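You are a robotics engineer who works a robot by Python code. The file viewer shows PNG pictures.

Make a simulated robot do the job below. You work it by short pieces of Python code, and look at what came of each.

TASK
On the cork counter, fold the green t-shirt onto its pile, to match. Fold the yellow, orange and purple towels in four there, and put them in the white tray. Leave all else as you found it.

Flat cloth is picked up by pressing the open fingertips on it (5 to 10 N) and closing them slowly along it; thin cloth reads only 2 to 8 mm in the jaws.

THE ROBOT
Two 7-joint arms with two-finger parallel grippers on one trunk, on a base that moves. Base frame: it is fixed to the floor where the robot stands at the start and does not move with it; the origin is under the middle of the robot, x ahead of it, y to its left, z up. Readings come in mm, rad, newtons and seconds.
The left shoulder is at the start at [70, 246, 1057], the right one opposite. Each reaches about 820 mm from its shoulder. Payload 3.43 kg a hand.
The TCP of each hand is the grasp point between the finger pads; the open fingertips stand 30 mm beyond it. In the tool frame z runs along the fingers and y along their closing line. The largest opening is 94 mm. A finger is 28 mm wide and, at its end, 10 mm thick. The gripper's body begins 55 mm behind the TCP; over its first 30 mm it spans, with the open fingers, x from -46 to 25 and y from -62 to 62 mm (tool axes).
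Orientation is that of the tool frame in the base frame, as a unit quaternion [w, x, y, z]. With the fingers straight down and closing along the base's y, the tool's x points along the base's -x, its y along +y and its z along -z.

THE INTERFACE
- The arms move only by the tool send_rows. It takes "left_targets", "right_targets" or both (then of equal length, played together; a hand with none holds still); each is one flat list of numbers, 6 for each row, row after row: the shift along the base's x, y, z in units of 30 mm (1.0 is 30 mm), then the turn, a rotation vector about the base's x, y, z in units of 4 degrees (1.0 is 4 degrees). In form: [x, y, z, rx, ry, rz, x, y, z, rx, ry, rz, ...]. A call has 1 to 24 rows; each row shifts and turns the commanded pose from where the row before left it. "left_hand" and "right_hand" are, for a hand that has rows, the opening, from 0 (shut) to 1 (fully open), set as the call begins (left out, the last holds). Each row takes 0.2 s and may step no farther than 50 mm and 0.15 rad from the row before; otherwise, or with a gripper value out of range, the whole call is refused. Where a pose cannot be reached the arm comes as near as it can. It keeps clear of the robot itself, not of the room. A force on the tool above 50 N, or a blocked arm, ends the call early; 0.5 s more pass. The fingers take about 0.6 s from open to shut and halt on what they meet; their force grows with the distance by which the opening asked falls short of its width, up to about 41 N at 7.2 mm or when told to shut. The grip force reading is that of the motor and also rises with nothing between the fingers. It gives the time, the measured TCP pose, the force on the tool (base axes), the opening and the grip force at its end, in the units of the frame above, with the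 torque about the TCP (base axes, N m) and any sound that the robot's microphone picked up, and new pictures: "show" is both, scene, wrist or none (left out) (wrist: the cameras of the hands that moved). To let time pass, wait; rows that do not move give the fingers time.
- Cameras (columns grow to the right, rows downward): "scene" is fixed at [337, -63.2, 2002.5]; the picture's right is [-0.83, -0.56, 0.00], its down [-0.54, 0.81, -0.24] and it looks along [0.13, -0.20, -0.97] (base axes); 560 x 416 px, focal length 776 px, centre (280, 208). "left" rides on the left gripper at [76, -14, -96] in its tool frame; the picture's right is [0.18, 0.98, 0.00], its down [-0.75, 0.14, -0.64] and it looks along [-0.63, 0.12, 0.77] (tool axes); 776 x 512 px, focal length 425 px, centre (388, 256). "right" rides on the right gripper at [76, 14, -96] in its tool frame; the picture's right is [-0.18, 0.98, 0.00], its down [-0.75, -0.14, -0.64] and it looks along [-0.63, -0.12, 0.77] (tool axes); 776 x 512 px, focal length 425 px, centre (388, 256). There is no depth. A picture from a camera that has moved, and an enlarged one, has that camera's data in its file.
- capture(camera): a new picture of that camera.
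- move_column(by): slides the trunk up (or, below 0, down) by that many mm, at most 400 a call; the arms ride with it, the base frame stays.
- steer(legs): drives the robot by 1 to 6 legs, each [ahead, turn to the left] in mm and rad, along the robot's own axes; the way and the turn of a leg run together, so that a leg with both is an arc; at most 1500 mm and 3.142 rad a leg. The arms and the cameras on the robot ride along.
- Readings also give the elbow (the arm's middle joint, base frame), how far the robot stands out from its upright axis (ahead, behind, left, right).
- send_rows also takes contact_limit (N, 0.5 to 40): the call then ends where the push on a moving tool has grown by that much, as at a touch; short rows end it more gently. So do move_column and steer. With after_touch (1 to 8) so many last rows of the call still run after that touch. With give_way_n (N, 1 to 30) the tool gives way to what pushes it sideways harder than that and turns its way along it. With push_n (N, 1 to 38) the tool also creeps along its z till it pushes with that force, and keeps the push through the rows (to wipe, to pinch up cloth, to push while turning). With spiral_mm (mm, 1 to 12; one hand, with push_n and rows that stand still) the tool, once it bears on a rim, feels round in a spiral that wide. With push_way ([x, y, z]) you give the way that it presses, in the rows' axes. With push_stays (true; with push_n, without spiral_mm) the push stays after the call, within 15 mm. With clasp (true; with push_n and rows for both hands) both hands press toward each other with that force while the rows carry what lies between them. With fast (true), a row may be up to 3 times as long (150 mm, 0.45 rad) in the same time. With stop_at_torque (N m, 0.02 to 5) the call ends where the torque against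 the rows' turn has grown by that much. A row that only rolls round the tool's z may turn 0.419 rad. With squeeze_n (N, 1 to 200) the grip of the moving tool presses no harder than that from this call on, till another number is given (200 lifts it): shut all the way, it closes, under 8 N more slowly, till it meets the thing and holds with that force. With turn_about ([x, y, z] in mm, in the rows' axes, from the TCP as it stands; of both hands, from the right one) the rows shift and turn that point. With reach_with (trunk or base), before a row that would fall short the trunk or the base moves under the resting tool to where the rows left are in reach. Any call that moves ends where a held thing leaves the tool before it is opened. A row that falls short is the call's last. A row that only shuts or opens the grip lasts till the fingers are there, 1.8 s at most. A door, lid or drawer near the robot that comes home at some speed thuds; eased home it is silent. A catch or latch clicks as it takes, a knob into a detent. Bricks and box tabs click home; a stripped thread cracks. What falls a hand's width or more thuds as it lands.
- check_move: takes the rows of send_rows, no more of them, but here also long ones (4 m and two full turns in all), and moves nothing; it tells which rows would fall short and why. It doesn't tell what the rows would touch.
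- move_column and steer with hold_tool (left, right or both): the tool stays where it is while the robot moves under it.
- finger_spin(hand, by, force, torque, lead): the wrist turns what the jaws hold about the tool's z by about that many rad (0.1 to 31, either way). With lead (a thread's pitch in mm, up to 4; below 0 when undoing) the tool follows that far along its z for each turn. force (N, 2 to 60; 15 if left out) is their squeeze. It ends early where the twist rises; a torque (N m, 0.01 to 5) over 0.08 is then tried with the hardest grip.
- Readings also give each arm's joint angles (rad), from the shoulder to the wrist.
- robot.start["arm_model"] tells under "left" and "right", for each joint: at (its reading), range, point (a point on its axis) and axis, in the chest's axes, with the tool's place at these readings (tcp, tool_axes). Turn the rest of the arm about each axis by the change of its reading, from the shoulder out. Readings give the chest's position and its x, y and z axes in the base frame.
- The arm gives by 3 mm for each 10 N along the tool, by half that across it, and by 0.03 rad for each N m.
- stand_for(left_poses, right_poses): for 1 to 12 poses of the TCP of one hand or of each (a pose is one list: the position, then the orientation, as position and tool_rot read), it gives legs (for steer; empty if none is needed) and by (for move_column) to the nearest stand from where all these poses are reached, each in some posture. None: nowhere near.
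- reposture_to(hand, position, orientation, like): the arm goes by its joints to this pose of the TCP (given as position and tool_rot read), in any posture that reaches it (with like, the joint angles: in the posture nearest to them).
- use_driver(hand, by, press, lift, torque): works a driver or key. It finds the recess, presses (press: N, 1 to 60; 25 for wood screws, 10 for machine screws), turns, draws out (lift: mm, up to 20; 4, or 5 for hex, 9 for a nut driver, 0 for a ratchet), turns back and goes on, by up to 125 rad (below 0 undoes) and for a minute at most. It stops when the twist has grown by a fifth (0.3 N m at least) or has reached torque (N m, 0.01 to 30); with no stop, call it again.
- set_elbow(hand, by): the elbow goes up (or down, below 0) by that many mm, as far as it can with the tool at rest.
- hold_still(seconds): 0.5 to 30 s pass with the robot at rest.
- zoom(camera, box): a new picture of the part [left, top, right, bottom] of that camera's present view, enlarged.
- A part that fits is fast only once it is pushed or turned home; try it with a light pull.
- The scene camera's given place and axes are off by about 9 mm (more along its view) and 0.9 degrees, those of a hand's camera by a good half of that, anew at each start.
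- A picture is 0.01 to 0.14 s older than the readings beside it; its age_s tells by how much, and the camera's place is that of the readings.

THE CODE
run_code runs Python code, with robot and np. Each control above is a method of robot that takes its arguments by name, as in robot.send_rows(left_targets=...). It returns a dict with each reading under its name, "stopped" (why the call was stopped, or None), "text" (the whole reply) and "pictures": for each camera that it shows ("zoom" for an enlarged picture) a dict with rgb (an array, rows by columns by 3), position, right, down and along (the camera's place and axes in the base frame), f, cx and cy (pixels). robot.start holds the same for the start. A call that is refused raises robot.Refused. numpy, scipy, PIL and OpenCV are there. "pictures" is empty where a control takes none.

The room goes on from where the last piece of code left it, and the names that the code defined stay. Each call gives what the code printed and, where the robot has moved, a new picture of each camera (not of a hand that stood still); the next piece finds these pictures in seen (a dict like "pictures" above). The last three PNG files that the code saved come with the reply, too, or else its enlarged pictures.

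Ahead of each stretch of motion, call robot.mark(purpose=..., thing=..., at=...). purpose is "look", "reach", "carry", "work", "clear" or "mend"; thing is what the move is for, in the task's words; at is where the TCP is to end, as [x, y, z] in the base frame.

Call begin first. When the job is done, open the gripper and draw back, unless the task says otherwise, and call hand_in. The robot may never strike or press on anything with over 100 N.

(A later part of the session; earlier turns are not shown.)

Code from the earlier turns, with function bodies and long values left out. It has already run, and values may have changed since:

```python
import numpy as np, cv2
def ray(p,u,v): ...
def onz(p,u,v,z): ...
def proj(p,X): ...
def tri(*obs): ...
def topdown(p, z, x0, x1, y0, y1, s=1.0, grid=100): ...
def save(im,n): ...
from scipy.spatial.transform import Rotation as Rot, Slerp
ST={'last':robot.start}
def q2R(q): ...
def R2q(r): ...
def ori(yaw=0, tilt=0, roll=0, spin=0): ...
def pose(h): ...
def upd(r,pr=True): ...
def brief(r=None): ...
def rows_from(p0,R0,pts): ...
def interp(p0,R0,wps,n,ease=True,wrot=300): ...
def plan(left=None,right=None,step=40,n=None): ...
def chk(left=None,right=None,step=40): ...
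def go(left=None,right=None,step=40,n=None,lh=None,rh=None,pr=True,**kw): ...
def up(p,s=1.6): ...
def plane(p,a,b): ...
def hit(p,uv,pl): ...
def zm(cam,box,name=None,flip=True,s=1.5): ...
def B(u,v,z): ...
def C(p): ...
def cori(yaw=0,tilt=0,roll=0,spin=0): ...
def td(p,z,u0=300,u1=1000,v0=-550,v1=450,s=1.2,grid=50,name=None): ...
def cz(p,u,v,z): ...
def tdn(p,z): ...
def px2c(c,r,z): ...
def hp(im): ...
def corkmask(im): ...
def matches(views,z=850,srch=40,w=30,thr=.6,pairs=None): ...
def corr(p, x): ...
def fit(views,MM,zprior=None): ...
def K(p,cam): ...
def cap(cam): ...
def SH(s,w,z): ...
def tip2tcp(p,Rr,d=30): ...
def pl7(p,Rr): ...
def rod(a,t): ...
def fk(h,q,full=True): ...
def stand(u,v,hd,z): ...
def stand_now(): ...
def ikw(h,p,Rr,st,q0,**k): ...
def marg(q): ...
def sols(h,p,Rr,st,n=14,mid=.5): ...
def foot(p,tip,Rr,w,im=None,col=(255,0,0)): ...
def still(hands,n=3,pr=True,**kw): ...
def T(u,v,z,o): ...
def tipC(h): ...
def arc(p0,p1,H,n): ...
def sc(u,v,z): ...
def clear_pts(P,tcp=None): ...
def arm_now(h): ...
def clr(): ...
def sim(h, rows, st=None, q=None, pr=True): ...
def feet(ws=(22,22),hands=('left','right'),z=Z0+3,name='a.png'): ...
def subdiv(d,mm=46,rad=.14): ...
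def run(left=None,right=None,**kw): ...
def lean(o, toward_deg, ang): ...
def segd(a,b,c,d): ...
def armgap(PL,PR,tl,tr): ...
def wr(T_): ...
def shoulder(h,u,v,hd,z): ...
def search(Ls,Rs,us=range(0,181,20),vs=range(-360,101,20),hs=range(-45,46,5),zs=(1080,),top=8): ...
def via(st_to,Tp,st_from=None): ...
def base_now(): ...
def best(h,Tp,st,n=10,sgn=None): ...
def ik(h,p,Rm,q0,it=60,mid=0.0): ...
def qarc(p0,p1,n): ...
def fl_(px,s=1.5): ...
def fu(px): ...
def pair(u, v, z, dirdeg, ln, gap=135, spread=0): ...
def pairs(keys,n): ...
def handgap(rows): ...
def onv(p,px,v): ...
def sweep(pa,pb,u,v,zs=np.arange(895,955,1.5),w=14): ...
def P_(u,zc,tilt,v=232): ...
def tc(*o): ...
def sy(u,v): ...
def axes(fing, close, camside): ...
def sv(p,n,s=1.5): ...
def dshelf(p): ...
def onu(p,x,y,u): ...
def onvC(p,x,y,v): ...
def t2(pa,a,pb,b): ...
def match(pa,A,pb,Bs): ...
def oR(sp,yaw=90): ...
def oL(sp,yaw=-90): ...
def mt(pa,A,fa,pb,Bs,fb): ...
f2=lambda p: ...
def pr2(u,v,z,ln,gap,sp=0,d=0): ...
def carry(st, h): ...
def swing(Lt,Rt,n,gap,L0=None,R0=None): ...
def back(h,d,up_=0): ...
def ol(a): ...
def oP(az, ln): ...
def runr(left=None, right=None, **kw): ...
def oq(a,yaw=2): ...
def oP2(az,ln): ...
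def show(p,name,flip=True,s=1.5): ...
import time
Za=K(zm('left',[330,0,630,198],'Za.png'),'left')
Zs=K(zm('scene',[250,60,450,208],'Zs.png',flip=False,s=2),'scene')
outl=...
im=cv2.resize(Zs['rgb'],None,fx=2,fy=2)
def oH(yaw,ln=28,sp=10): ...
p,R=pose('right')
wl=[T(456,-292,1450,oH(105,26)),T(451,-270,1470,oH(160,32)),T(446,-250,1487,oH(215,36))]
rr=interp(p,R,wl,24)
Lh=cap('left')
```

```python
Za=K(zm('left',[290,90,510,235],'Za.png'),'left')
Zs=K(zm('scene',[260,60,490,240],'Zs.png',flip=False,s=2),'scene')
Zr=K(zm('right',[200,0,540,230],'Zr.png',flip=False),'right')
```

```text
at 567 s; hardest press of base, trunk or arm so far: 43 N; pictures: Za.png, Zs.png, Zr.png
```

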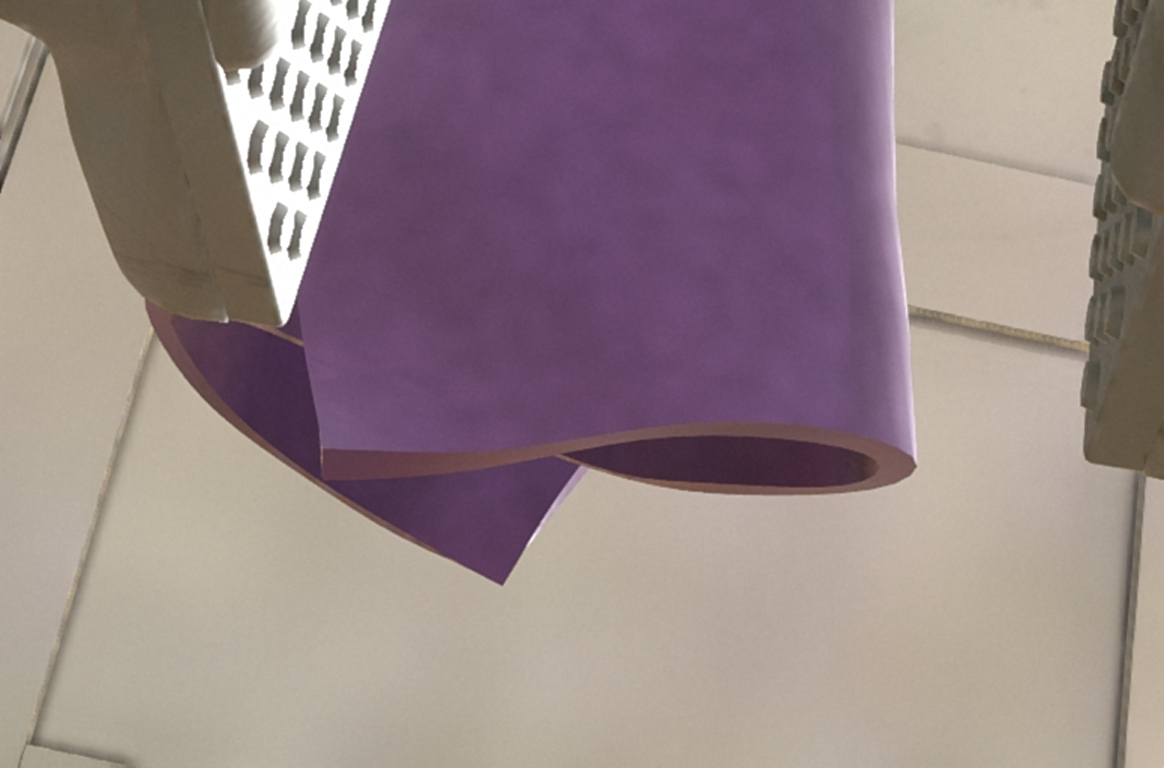

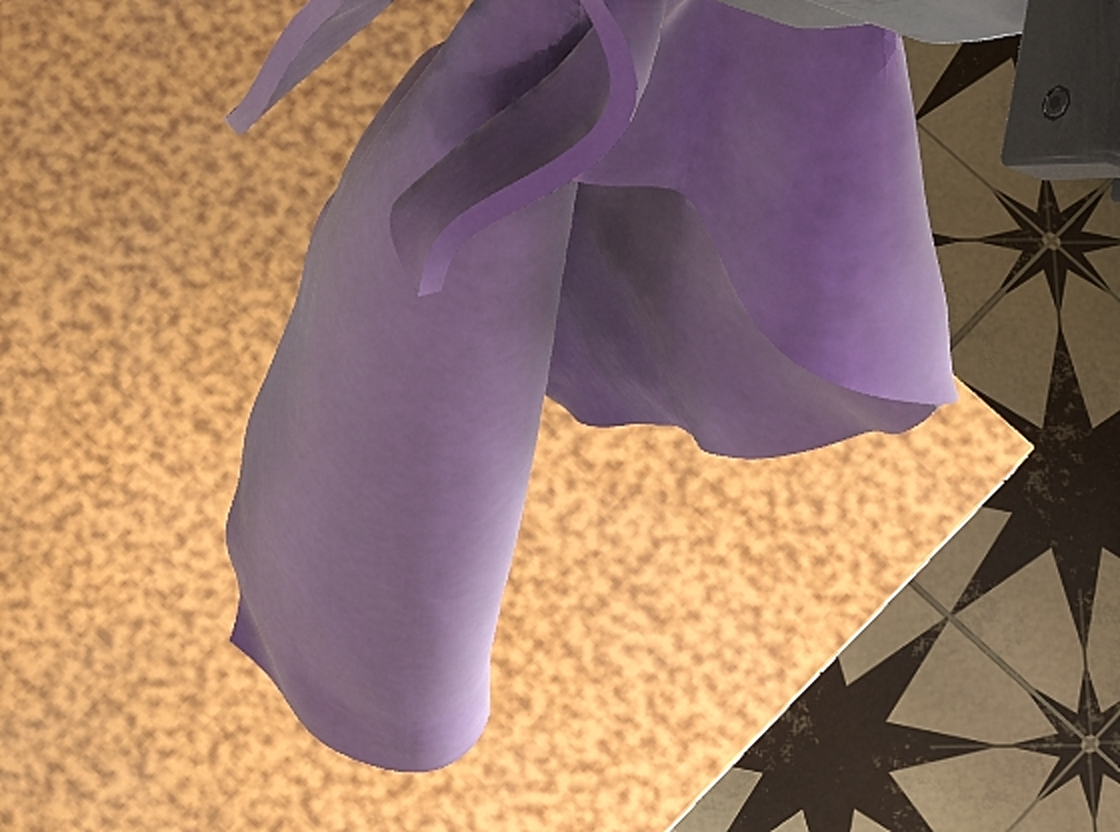

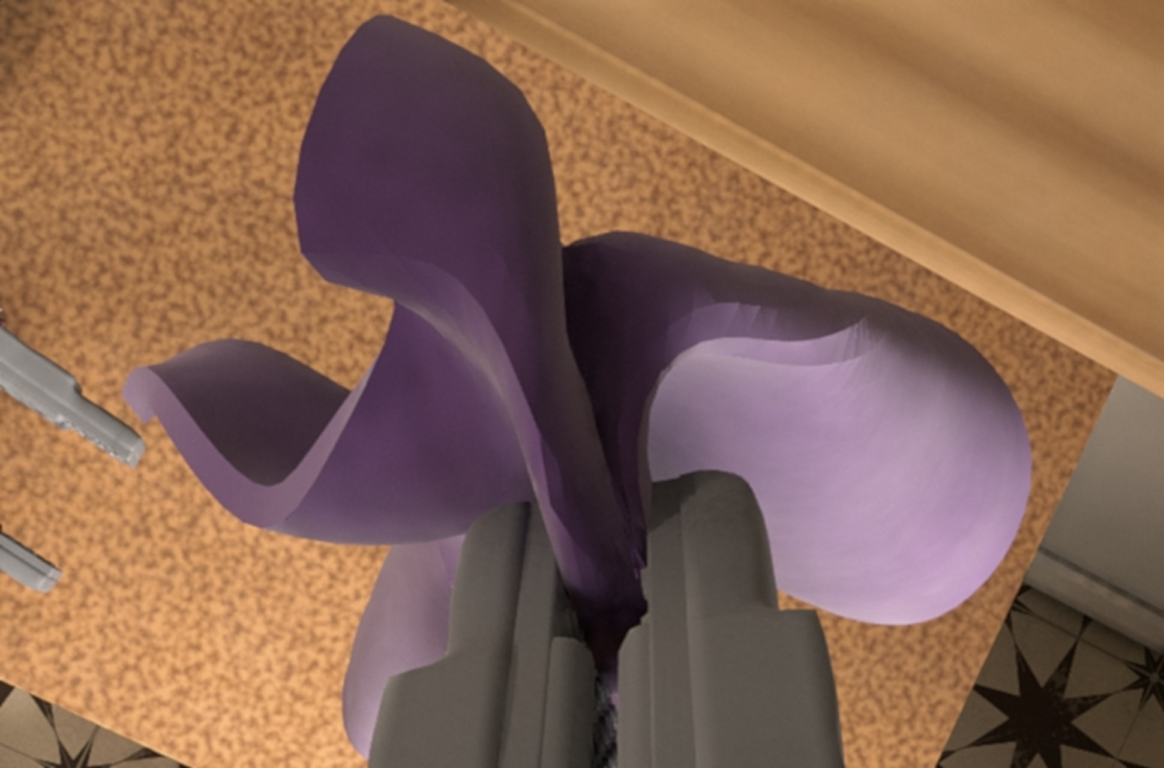

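```python
print(tc((Za,*fl_((322,452))),(Zs,*f2((232,640)))))
outl=[(232,640),(270,680),(305,728),(360,762),(420,772),(465,755),(488,715),(490,660),(505,600)]
print(mt(Za,[(322,450),(400,450),(500,447),(600,435),(720,422),(820,428),(890,447),(914,465)],fl_,Zs,outl,f2))
print('long hem',mt(Za,[(318,420),(305,350),(300,300)],fl_,Zs,[(232,640),(241,598),(227,535),(240,470)],f2))
print([onvC(Za,*fl_((502,585)),v).round() for v in (-250,-280,-310,-340)])
Za2=K(zm('left',[290,90,510,235],'Za.png'),'left')
```

```text
(array([ 479.5, -192.1, 1091.3]), [0.4, 0.4])
[([480.0, -192.0, 1092.0], 0.5), ([472.0, -191.0, 1093.0], 0.0), ([461.0, -190.0, 1095.0], 0.0), ([451.0, -188.0, 1098.0], 0.1), ([439.0, -188.0, 1103.0], 0.2), ([422.0, -227.0, 1116.0], 0.0), ([415.0, -218.0, 1113.0], 0.0), ([413.0, -206.0, 1108.0], 0.0)]
long hem [([482.0, -196.0, 1096.0], 0.0), ([486.0, -201.0, 1104.0], 0.1), ([488.0, -202.0, 1110.0], 0.1)]
[array([ 457., -250., 1093.]), array([ 457., -280., 1099.]), array([ 457., -310., 1105.]), array([ 457., -340., 1111.])]
at 567 s; hardest press of base, trunk or arm so far: 43 N; pictures: Za.png
```

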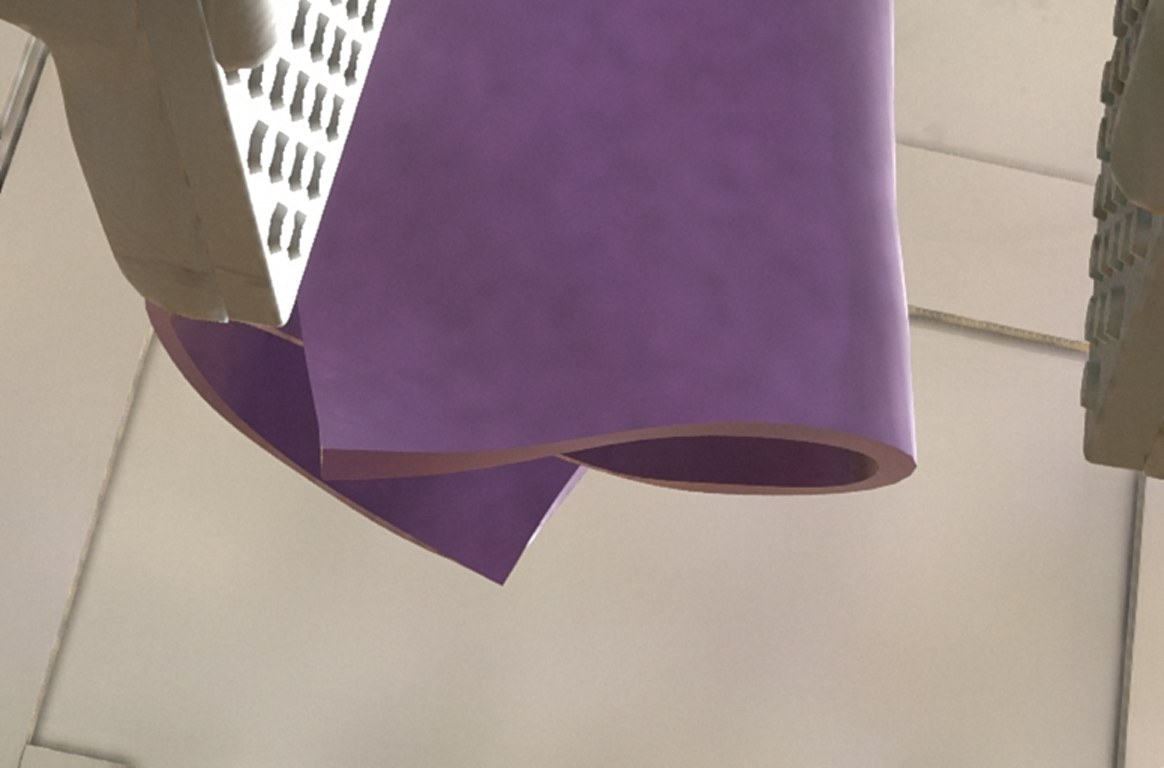

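```python
p,R=pose('right');t0=tipC('right')
def rz(a): return Rot.from_euler('z',a,degrees=True)
for ang,tip in [(60,(465,-265,1470)),(75,(470,-265,1465)),(90,(470,-265,1465))]:
    wl=[T(*((t0+np.array(tip))/2),rz(ang/2)*R),T(*tip,rz(ang)*R)]
    rr=interp(p,R,wl,14);print(ang);sim('right',rr);runr(right=rr,check=True)
print(robot.start['arm_model']['right'] if False else [j['range'] for j in robot.start['arm_model']['right']['joints']] if 'joints' in robot.start['arm_model']['right'] else robot.start['arm_model']['right'].keys())
print(ST['last']["right joints allow a turn about the tool's z of"])
```

```text
60
right err 0 margin 0.14 gaps [229, 224, 219, 214, 208, 202, 196, 188, 181, 173, 165, 156, 148, 143] elbow end [ 247. -453. 1372.] [1.97, 0.47, 2.31, 1.04, -0.0, -2.72, -2.86]
14 every row is in reach
75
right err 25 margin 0.0 gaps [228, 222, 216, 209, 201, 193, 184, 174, 163, 153, 142, 128, 113, 105] elbow end [ 244. -434. 1397.] [2.08, 0.42, 2.06, 0.81, 0.37, -2.86, -3.0]
14 every row is in reach
90
right err 848 margin 0.0 gaps [228, 221, 213, 204, 194, 184, 173, 160, 148, 133, 115, 96, 167, 162] elbow end [ 311. -221. 1277.] [1.58, -0.4, 2.57, 1.06, 2.86, -2.86, 2.2]
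14 right hand would fall short: row 12, 13, 14 (row 12: joint 6, 7 at its end (1 is at the shoulder); short by 5.0 mm and 0.105 rad; no clear posture reaches the last pose from here; it does with the base 100.0 mm ahead and 0.0 to the left; it does with the tool turned by [0.489, -0.122, -0.122] rad about the base axes; with reach_with the robot looks for a place from which the rows are in reach)
dict_keys(['at', 'range', 'point', 'axis', 'slides', 'tcp', 'tool_axes'])
Traceback (most recent call last):
  File "code214", line 7, in <module>
    print(ST['last']["right joints allow a turn about the tool's z of"])
          ~~~~~~~~~~^^^^^^^^^^^^^^^^^^^^^^^^^^^^^^^^^^^^^^^^^^^^^^^^^^^
KeyError: "right joints allow a turn about the tool's z of"
at 567 s; hardest press of base, trunk or arm so far: 43 N; pictures: scene
```

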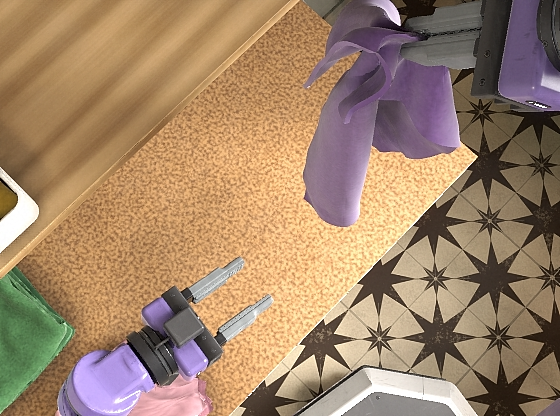

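```python
ang,tip=70,(468,-275,1468)
wl=[T(*((t0+np.array(tip))/2),rz(ang/2)*R),T(*tip,rz(ang)*R)]
rr=interp(p,R,wl,16);sim('right',rr)
if runr(right=rr,check=True):
    robot.mark(purpose='work',thing='purple towel',at=list(map(float,wl[-1][0])))
    runr(right=rr);clr()
    upd(robot.hold_still(seconds=3),False);time.sleep(3)
    Za=K(zm('left',[230,30,560,248],'Za.png'),'left')
    Zs=K(zm('scene',[260,60,490,240],'Zs.png',flip=False,s=2),'scene')
```

```text
right err 0 margin 0.0 gaps [229, 224, 219, 214, 208, 201, 195, 188, 180, 172, 164, 155, 146, 137, 125, 118] elbow end [ 242. -445. 1390.] [2.05, 0.45, 2.15, 0.88, 0.27, -2.86, -2.98]
16 every row is in reach
t 571.7 stopped: None | sound: None
  l [ 439.2 -132.6 1089.8] F [-2.3  4.  -2.1] w 45.8 g 0.0 elb [ 356.  346. 1158.] j [0.84, 1.11, 2.02, 2.01, 2.36, 0.81, 1.48]
  r [ 404.5 -373.3 1492.6] F [-0.5 -0.1  2.3] w 6.8 g 22.5 elb [ 153. -482. 1393.] j [2.07, 0.46, 2.1, 0.87, 0.26, -2.81, -3.03]
  tips [ 451.8  -79.5 1084.4] [ 466.8 -275.2 1468.7]
   left elbow [ 287.  405. 1158.] wrist [ 483.  134. 1124.] shelf gap [291. 109. 111.]
   right elbow [ 239. -446. 1393.] wrist [ 459. -408. 1644.] shelf gap [380. 119. 121.]
at 575 s; hardest press of base, trunk or arm so far: 43 N; pictures: scene, right, Za.png, Zs.png
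```

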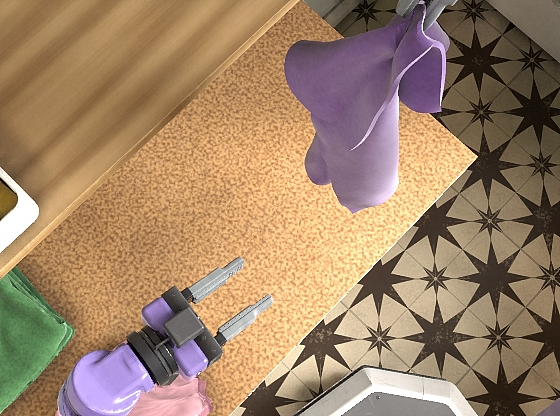

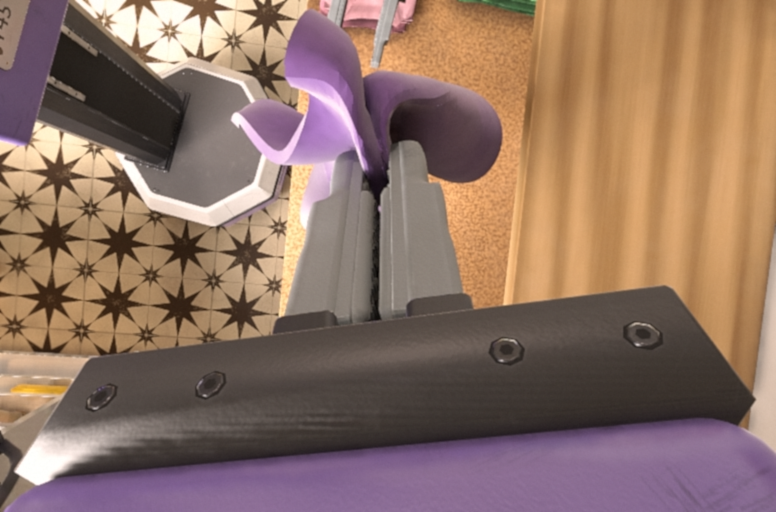

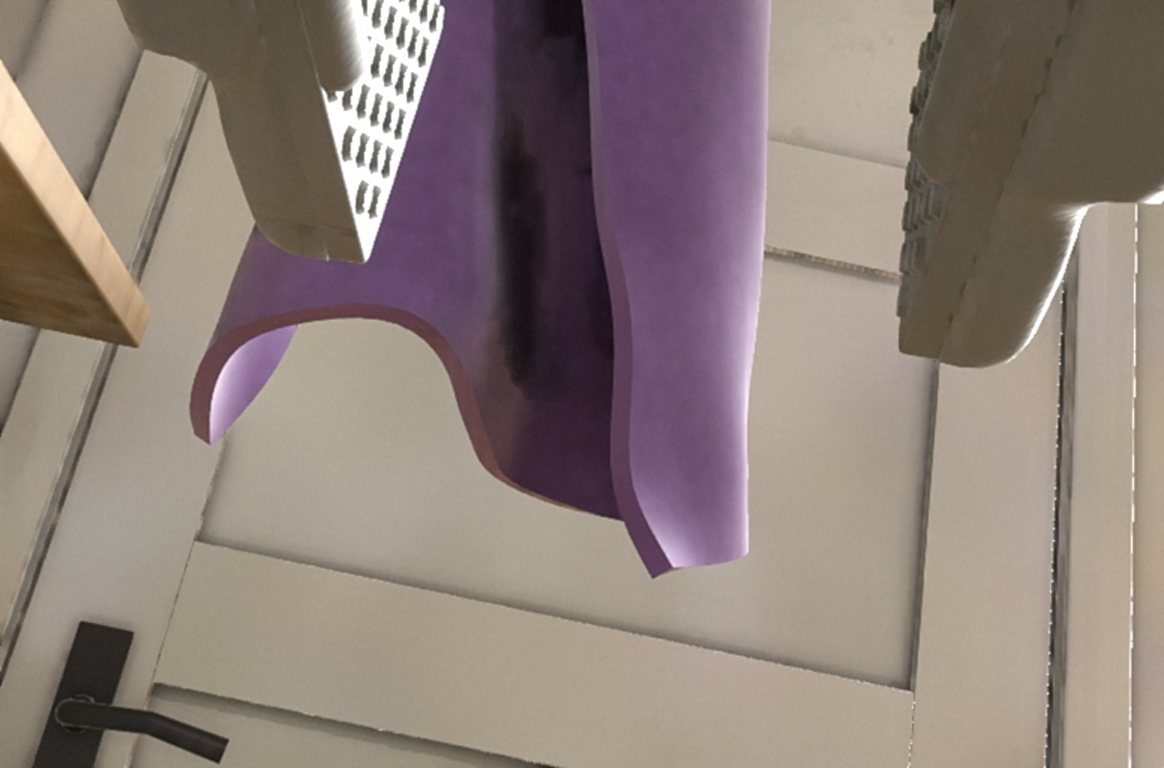

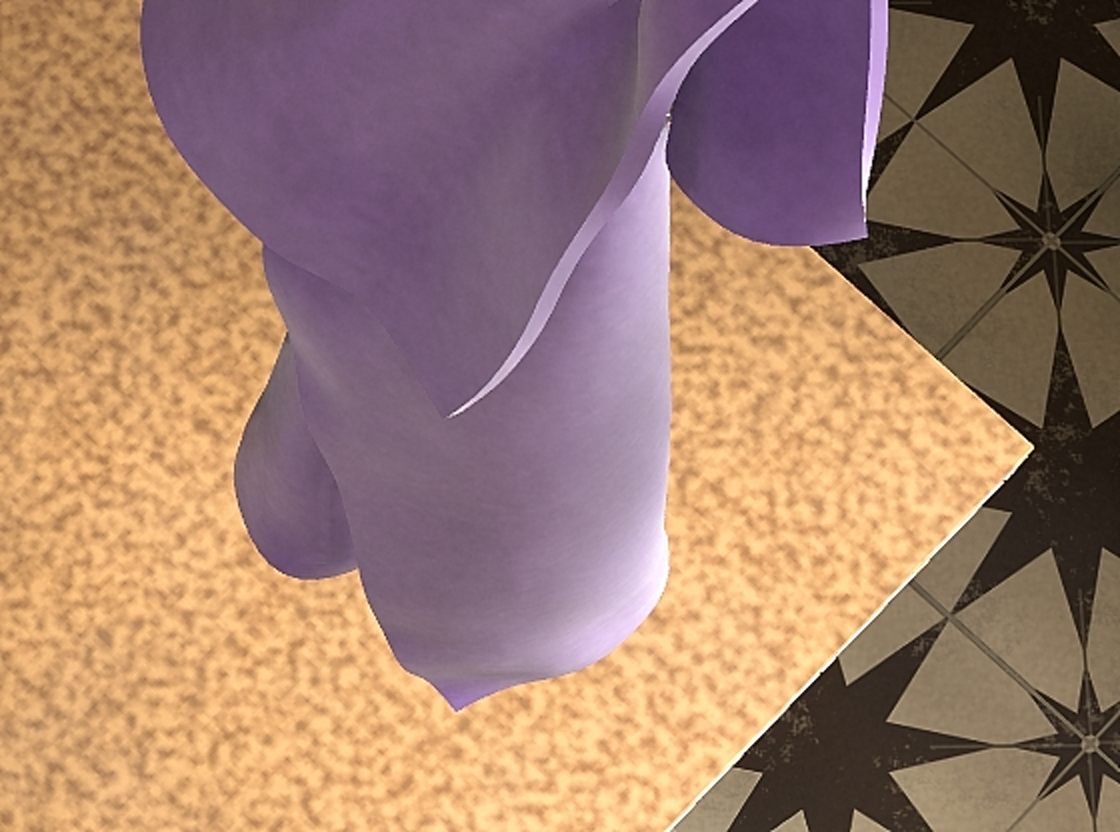

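```python
Za=K(zm('left',[230,30,560,248],'Za.png'),'left')
Zs=K(zm('scene',[260,60,490,240],'Zs.png',flip=False,s=2),'scene')
print(tc((Za,*fl_((670,569))),(Zs,*f2((457,710)))))
outl=[(457,710),(500,688),(580,670),(630,637),(660,598),(668,570)]
print('short',mt(Za,[(672,568),(700,565),(725,559),(740,555),(748,551)],fl_,Zs,outl,f2))
print('long',mt(Za,[(655,540),(635,490),(630,430),(630,350),(615,260),(598,150)],fl_,Zs,[(457,710),(432,682),(405,665),(385,630),(360,570),(340,490),(305,410)],f2))
print('middle',mt(Za,[(205,400),(260,322),(380,308),(450,360)],fl_,Zs,[(236,470),(250,540),(300,578),(358,568)],f2))
```

```text
(array([ 425.4, -224.7, 1071.5]), [0.1, 0.1])
short [([425.0, -225.0, 1072.0], 0.0), ([418.0, -240.0, 1075.0], 0.1), ([412.0, -248.0, 1078.0], 0.0), ([405.0, -274.0, 1084.0], 0.0), ([405.0, -268.0, 1084.0], 0.0)]
long [([429.0, -224.0, 1076.0], 0.1), ([434.0, -223.0, 1083.0], 0.1), ([437.0, -220.0, 1092.0], 0.1), ([440.0, -216.0, 1105.0], 0.1), ([446.0, -215.0, 1121.0], 0.1), ([452.0, -214.0, 1141.0], 0.2)]
middle [([513.0, -229.0, 1084.0], 0.4), ([507.0, -223.0, 1098.0], 0.2), ([485.0, -213.0, 1103.0], 0.2), ([471.0, -223.0, 1098.0], 0.1)]
at 575 s; hardest press of base, trunk or arm so far: 43 N; pictures: Za.png, Zs.png
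```

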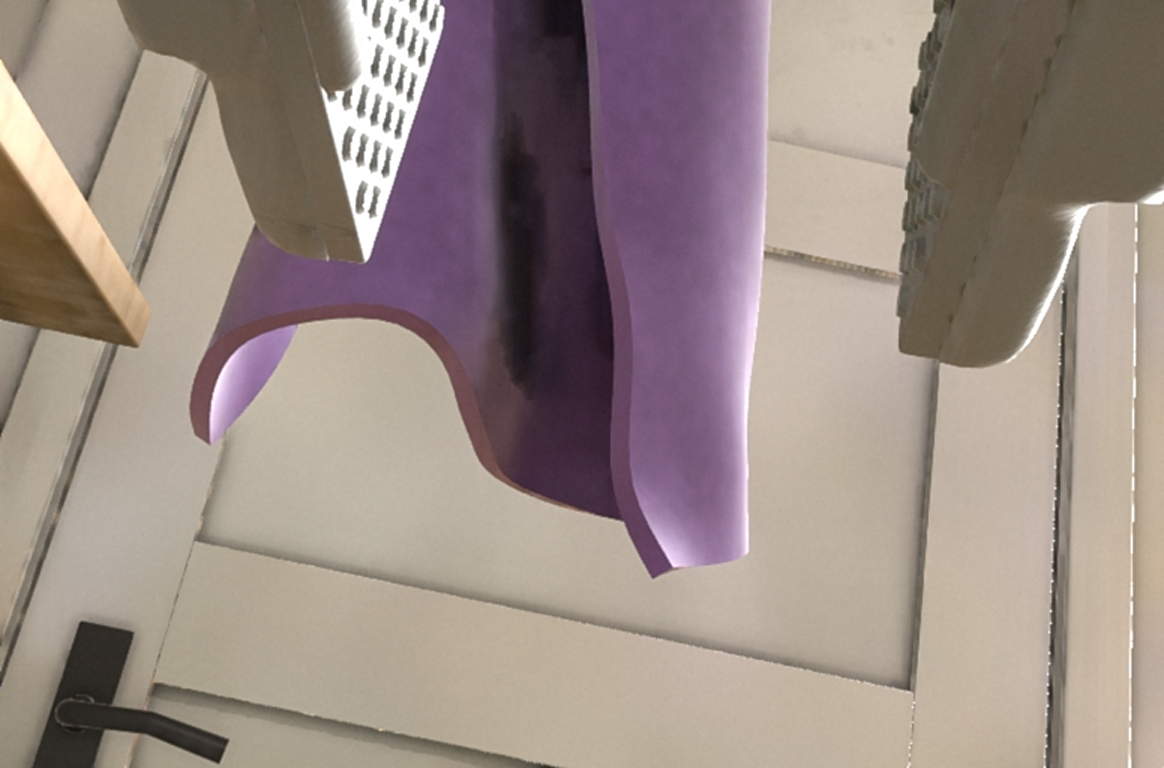

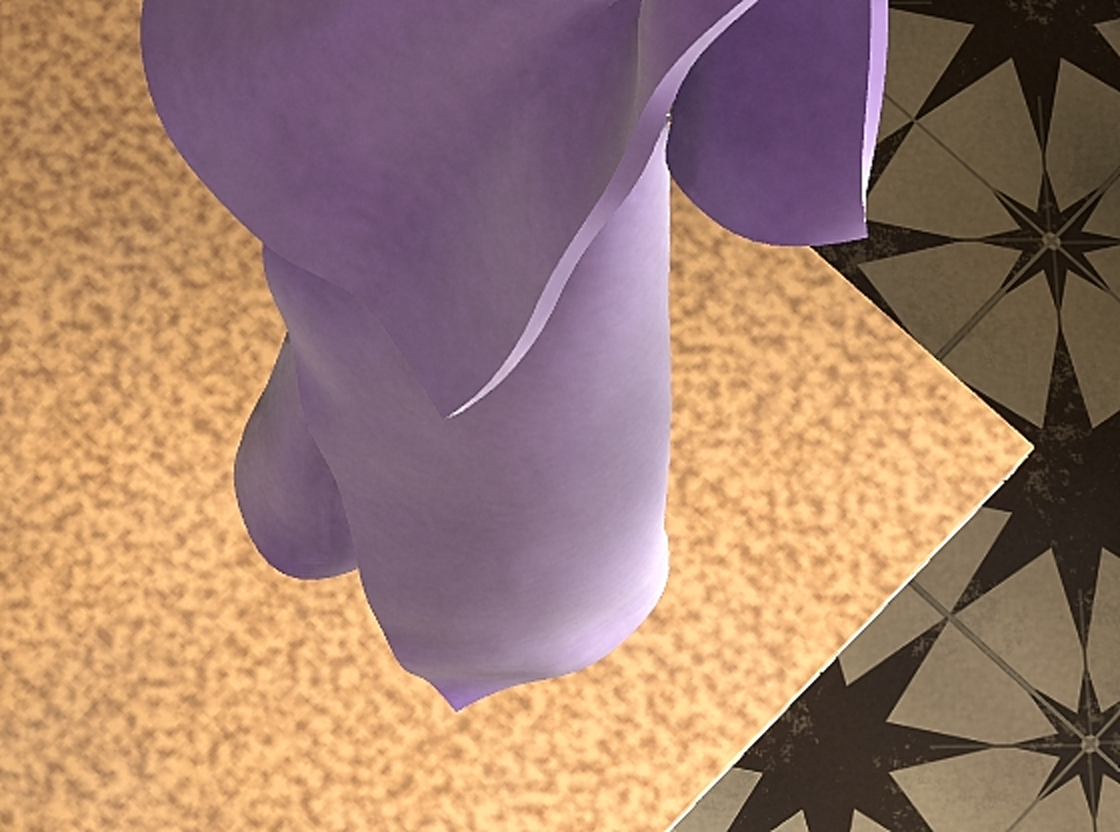

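```python
o=oL(92,-114);f=C(o.apply([0,0,1]));print(f)
tipL=np.array([423,-246,1088.])
gL=T(*tipL,o);pL=T(*(tipL-f*60),o)
p,R=pose('left')
lr=interp(p,R,[pL],6)+interp(*pL,[gL],4,ease=False)
sim('left',lr);print(handgap(lr))
if runr(left=lr,check=True):
    robot.mark(purpose='reach',thing='purple towel',at=list(map(float,gL[0])))
    runr(left=lr,lh=38/94)
    Za=K(zm('left',[200,30,600,294],'Za.png'),'left')
    Zs=K(zm('scene',[260,100,490,280],'Zs.png',flip=False,s=2),'scene')
```

```text
[-0.4 -0.9  0. ]
left err 0 margin 0.51 gaps [104, 98, 94, 91, 89, 89, 93, 97, 101, 105] elbow end [ 356.  252. 1092.] [0.9, 0.48, 1.94, 1.57, 2.34, 0.97, 1.3]
hand: shelf gap 85, lowest z 980
10 every row is in reach
t 577.4 stopped: None | sound: None
  l [ 387.1 -294.7 1087.5] F [-1.2  4.1 -1.9] w 39.8 g 0.1 elb [ 397.   183.  1093.1] j [0.91, 0.48, 1.93, 1.57, 2.36, 0.96, 1.29]
  r [ 404.5 -373.4 1492.4] F [-0.5 -0.2  2.4] w 6.8 g 21.9 elb [ 153. -482. 1393.] j [2.07, 0.46, 2.1, 0.87, 0.26, -2.81, -3.03]
  tips [ 422.1 -246.6 1088.6] [ 466.8 -275.3 1468.5]
at 578 s; hardest press of base, trunk or arm so far: 43 N; pictures: scene, left, Za.png, Zs.png
```

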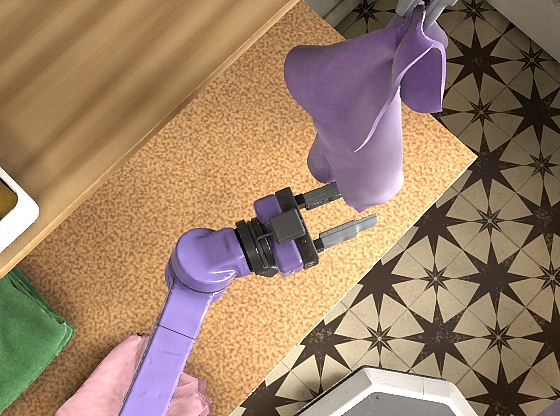

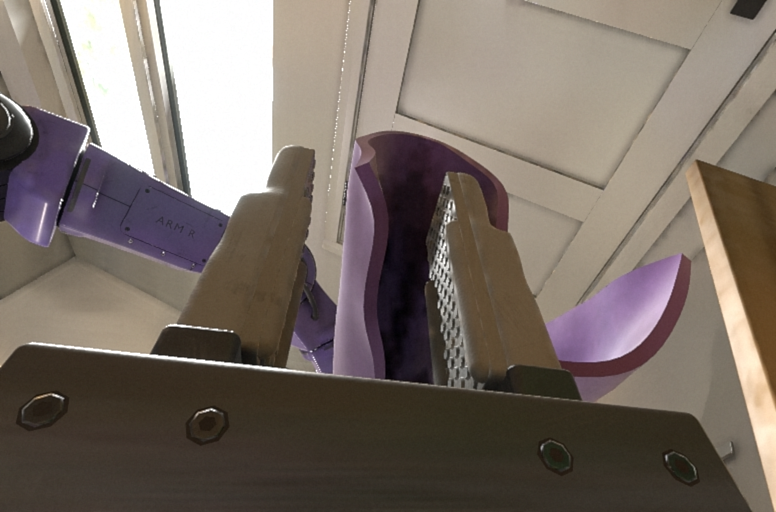

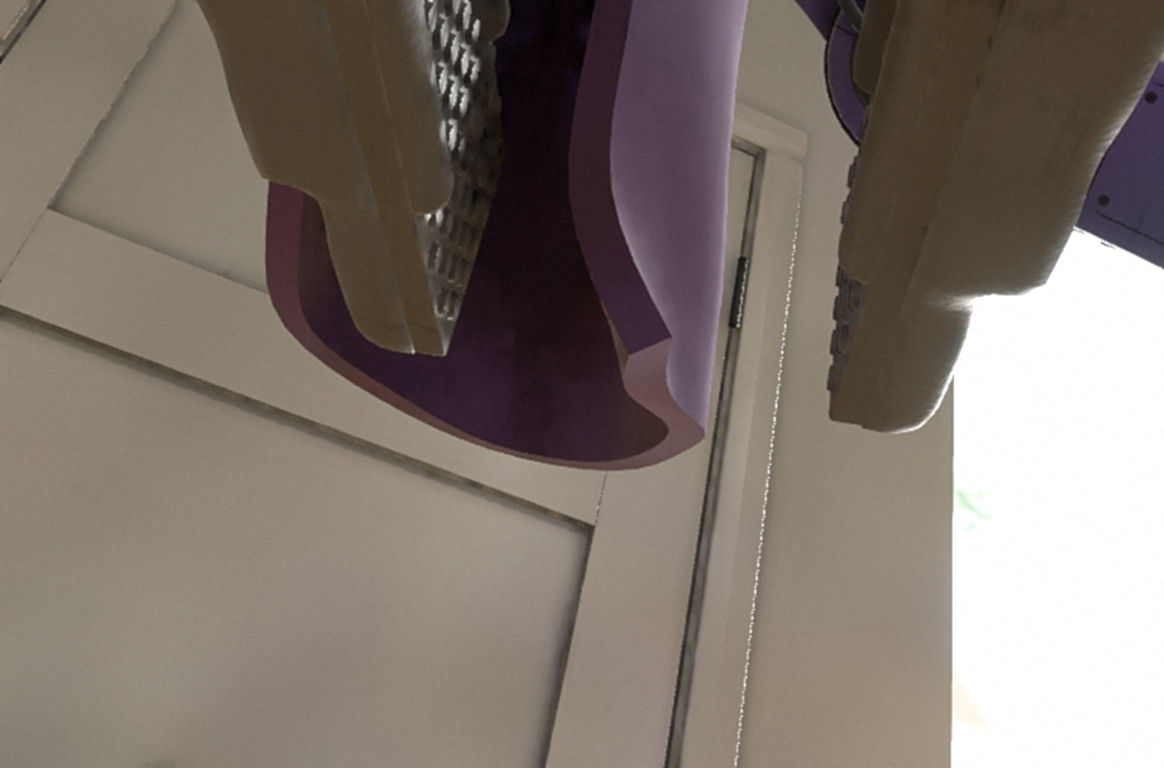

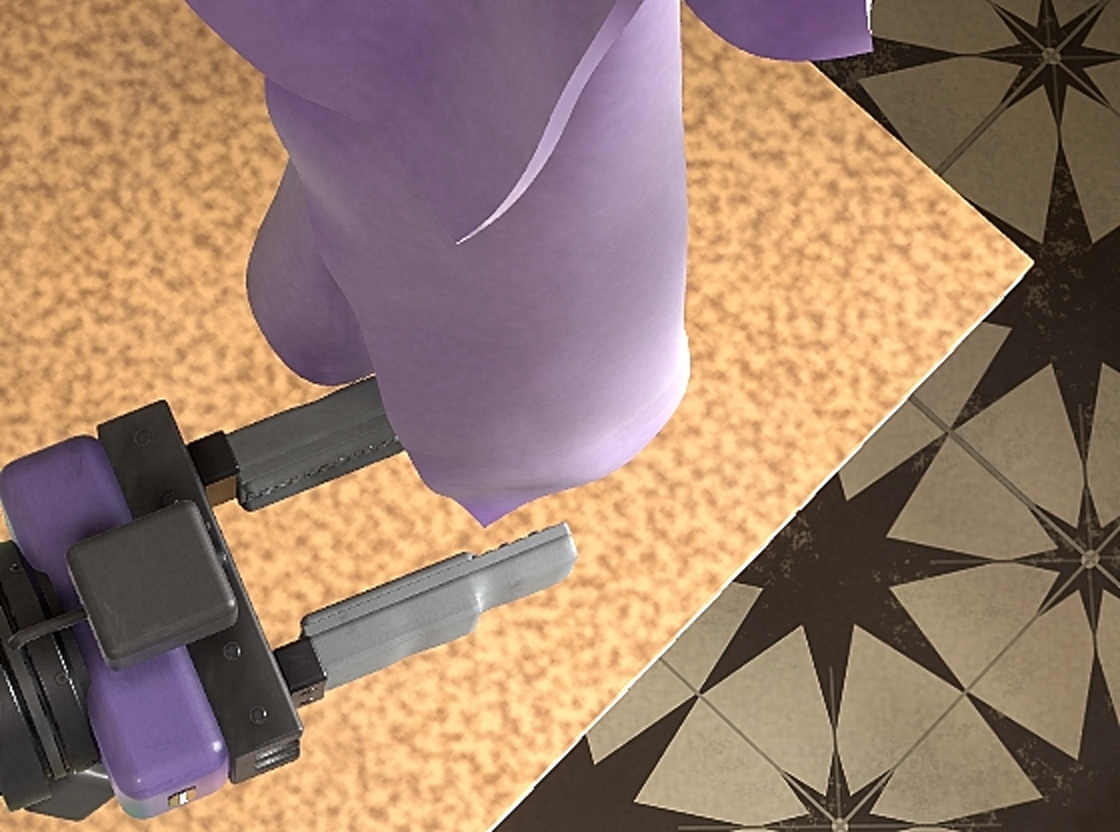

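```python
X,e=tc((Za,*fl_((668,338))),(Zs,*f2((486,527))));p,R=pose('left')
loc=R.inv().apply(B(*X)-p);print(X,e,'in tool',loc)
dz=float(np.clip(26-(30-loc[2]),0,8));dx=float(np.clip(loc[0]-15,-5,5));print(dz,dx)
tgt=(p+R.apply([dx,0,dz]),R)
runr(left=[tgt,tgt,tgt],lh=0,squeeze_n=32)
Za=K(zm('left',[200,30,600,294],'Za.png'),'left')
```

```text
[ 421.8 -230.4 1072.5] [2.7, 2.7] in tool [15.6 -6.8 14.7]
8.0 0.5946049662528967
t 581.1 stopped: None | sound: None
  l [ 383.2 -301.5 1086.9] F [-1.9  4.4 -2.2] w 7.3 g 17.1 elb [ 397.  178. 1092.] j [0.91, 0.46, 1.92, 1.57, 2.35, 0.95, 1.3]
  r [ 404.8 -373.1 1492.3] F [-0.6 -0.3  2.2] w 6.8 g 22.2 elb [ 153. -482. 1393.] j [2.07, 0.46, 2.1, 0.87, 0.26, -2.81, -3.03]
  tips [ 419.6 -254.  1088.1] [ 467.  -274.9 1468.4]
at 581 s; hardest press of base, trunk or arm so far: 43 N; pictures: scene, left, Za.png
```

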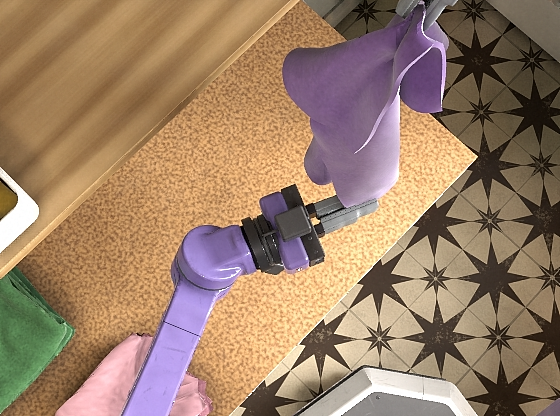

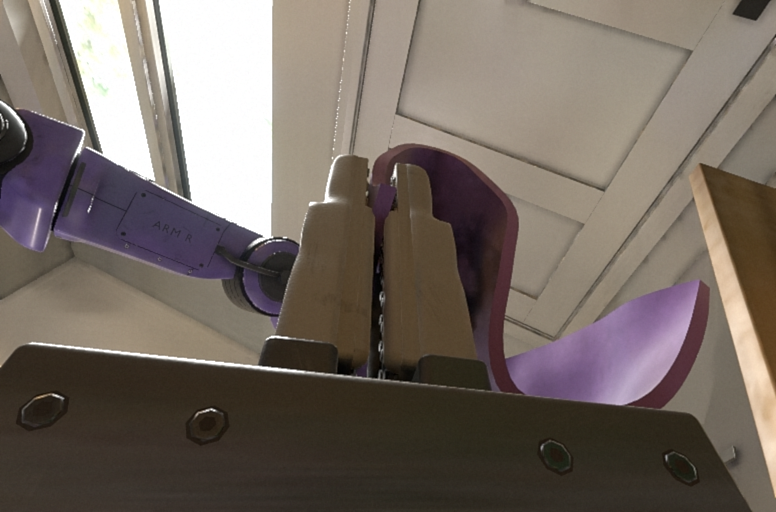

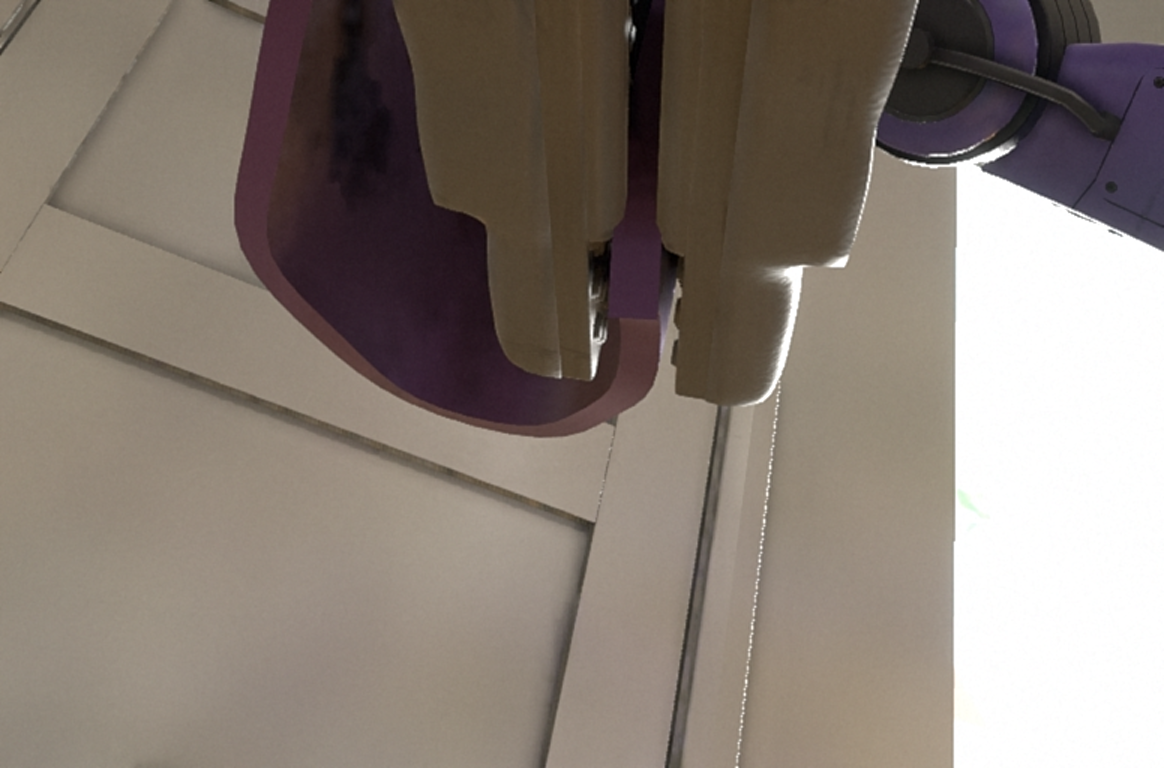

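```python
Lt=T(465,-130,1480,lean(oL(10,-95),180,16));Rt=T(450,-265,1160,oR(62,80))
n=24
Ls,Rs=swing(Lt,Rt,n,150)
p,R=pose('right')
oo=interp(p,R,[(p,lean(cori(215),262,44)),(p,lean(cori(148),262,52)),(p,oR(62,80))],n)
Rs=[T(*C(a[0]+a[1].apply([0,0,30])),b[1]) for a,b in zip(Rs,oo)]
sim('left',Ls);qr=sim('right',Rs);print(handgap(Ls),handgap(Rs))
for a,b in list(zip(Ls,Rs))[::3]:
    ta,tb=C(a[0]+a[1].apply([0,0,30])),C(b[0]+b[1].apply([0,0,30]));print(ta.round(),tb.round(),np.linalg.norm(ta-tb).round())
runr(left=Ls,right=Rs,check=True)
Rv=T(450,-400,1095,oR(88,80));sim('right',interp(*Rt,[Rv],6),q=qr)
print(ST['last']['left_width'],ST['last']['left_gripper_force'])
```

```text
left err 0 margin 0.38 gaps [103, 96, 92, 96, 102, 114, 131, 150, 166, 182, 198, 213, 226, 215, 205, 196, 188, 182, 176, 173, 171, 165, 160, 157] elbow end [ 283.  148. 1490.] [2.55, 0.08, 1.45, 0.86, 1.34, 2.38, 1.65]
right err 0 margin 0.06 gaps [119, 121, 126, 132, 140, 149, 159, 170, 180, 189, 199, 211, 223, 215, 206, 198, 188, 179, 171, 165, 161, 159, 158, 159] elbow end [ 105. -581. 1244.] [1.49, 1.23, 1.7, 1.89, -0.29, -1.23, -0.84]
hand: shelf gap 104, lowest z 994 hand: shelf gap 108, lowest z 1122
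[ 417. -231. 1095.] [ 467. -275. 1461.] 372.0
[ 411. -136. 1150.] [ 464. -273. 1421.] 309.0
[ 412.  -87. 1209.] [ 462. -272. 1381.] 257.0
[ 417.  -67. 1257.] [ 460. -271. 1341.] 224.0
[ 422.  -57. 1292.] [ 458. -270. 1301.] 216.0
[ 428.  -50. 1331.] [ 456. -268. 1261.] 231.0
[ 437.  -55. 1383.] [ 453. -267. 1221.] 268.0
[ 454.  -92. 1448.] [ 451. -266. 1181.] 319.0
46 every row is in reach
right err 0 margin 0.65 gaps [158, 158, 159, 163, 170, 176] elbow end [  94. -580. 1203.] [1.14, 1.24, 1.7, 1.4, 0.44, -1.7, -1.35]
7.3 17.1
at 585 s; hardest press of base, trunk or arm so far: 43 N; pictures: scene
```

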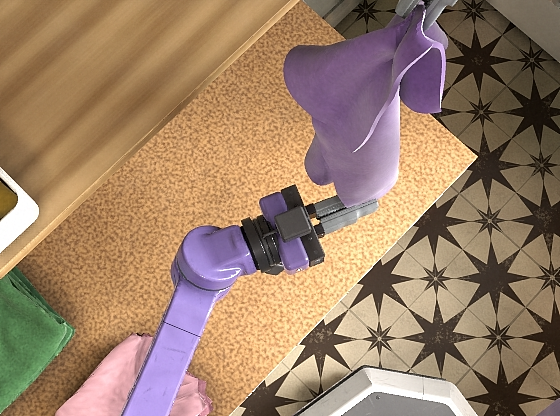

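```python
n=28
Ls,Rs=swing(Lt,Rt,n,150)
oo=interp(p,R,[(p,lean(cori(215),262,44)),(p,lean(cori(148),262,52)),(p,oR(62,80))],n)
Rs=[T(*C(a[0]+a[1].apply([0,0,30])),b[1]) for a,b in zip(Rs,oo)]
if runr(left=Ls,right=Rs,check=True):
    robot.mark(purpose='work',thing='purple towel',at=list(map(float,Lt[0])))
    r=runr(left=Ls,right=Rs);clr()
```

```text
28 every row is in reach
t 596.0 stopped: None | sound: None
  l [ 426.5 -205.3 1508.4] F [-0.6 -0.2 -2.3] w 7.0 g 34.1 elb [ 304.   94. 1492.] j [2.56, 0.08, 1.44, 0.86, 1.35, 2.38, 1.64]
  r [ 384.1 -367.3 1174.1] F [-0.9 -0.2  6.6] w 6.6 g 20.9 elb [  -4. -591. 1255.] j [1.6, 1.24, 1.57, 1.89, -0.25, -1.2, -0.88]
  tips [ 464.4 -129.2 1479.8] [ 449.1 -265.  1160.1]
   left elbow [ 281.  148. 1492.] wrist [ 408.  -92. 1690.] shelf gap [326. 170. 158.]
   right elbow [ 104. -581. 1255.] wrist [ 416. -457. 1263.] shelf gap [475. 171. 160.]
at 596 s; hardest press of base, trunk or arm so far: 43 N; pictures: scene, right, left
```

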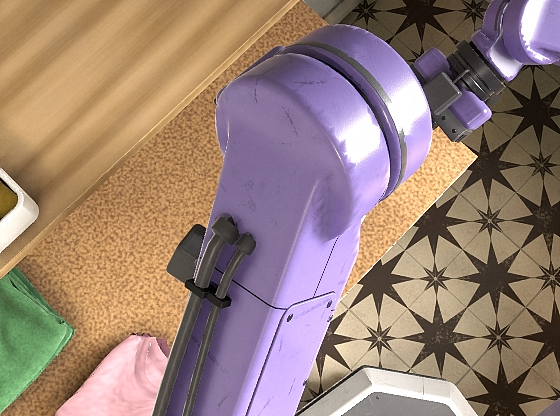

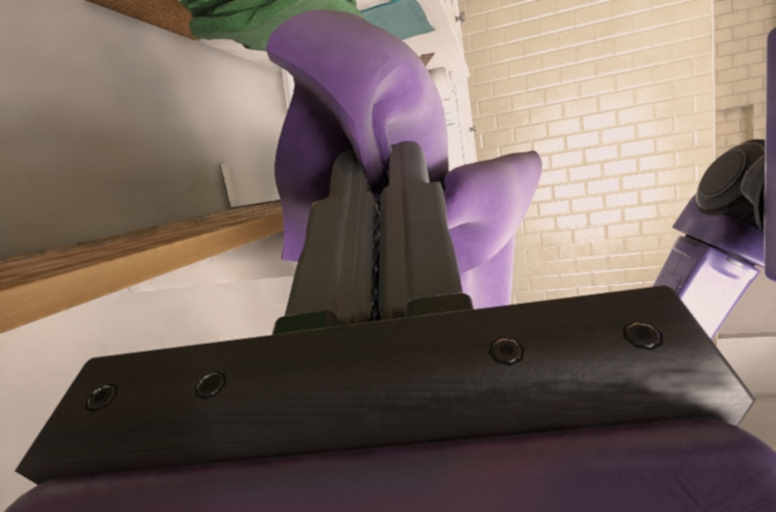

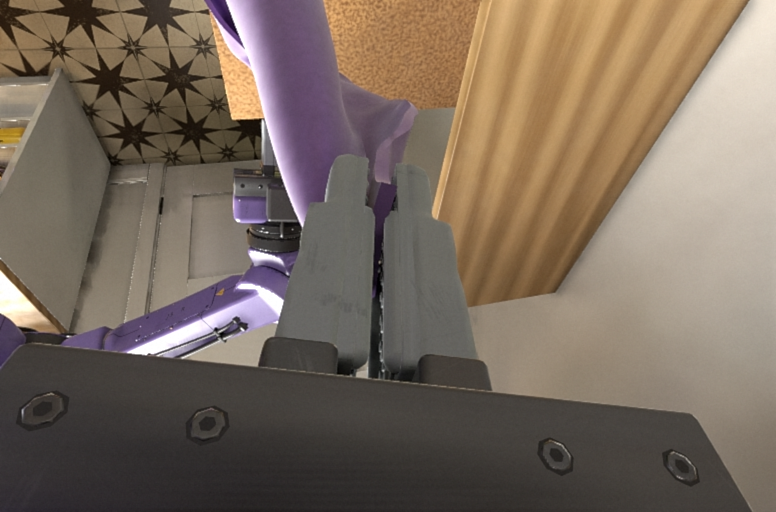

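```python
Rv=T(445,-360,1100,oR(86,80))
robot.mark(purpose='clear',thing='purple towel',at=list(map(float,Rv[0])))
still(['right'],1,right_hand=46/94,pr=False)
p,R=pose('right')
rr=interp(p,R,[back('right',45),Rv],7)
sim('right',rr)
runr(right=rr)
upd(robot.hold_still(seconds=4),False);time.sleep(3)
Rh=cap('right');show(Rh,'Rh.png');Lh=cap('left');show(Lh,'Lh.png',flip=False)
```

```text
right err 0 margin 0.64 gaps [162, 169, 165, 165, 166, 172, 177] elbow end [  88. -583. 1219.] [1.28, 1.28, 1.54, 1.56, 0.38, -1.52, -1.43]
t 598.8 stopped: None | sound: None
  l [ 426.9 -205.9 1507.8] F [ 0.   0.4 -0.7] w 7.0 g 34.9 elb [ 304.   94. 1491.] j [2.55, 0.08, 1.44, 0.86, 1.35, 2.38, 1.65]
  r [ 361.4 -463.4 1102.2] F [-1.5 -0.2  6.7] w 45.6 g 0.2 elb [ -21. -590. 1218.] j [1.27, 1.28, 1.56, 1.57, 0.37, -1.51, -1.42]
  tips [ 464.9 -129.8 1479.2] [ 444.9 -360.3 1100. ]
at 606 s; hardest press of base, trunk or arm so far: 43 N; pictures: scene, right, Rh.png, Lh.png
```

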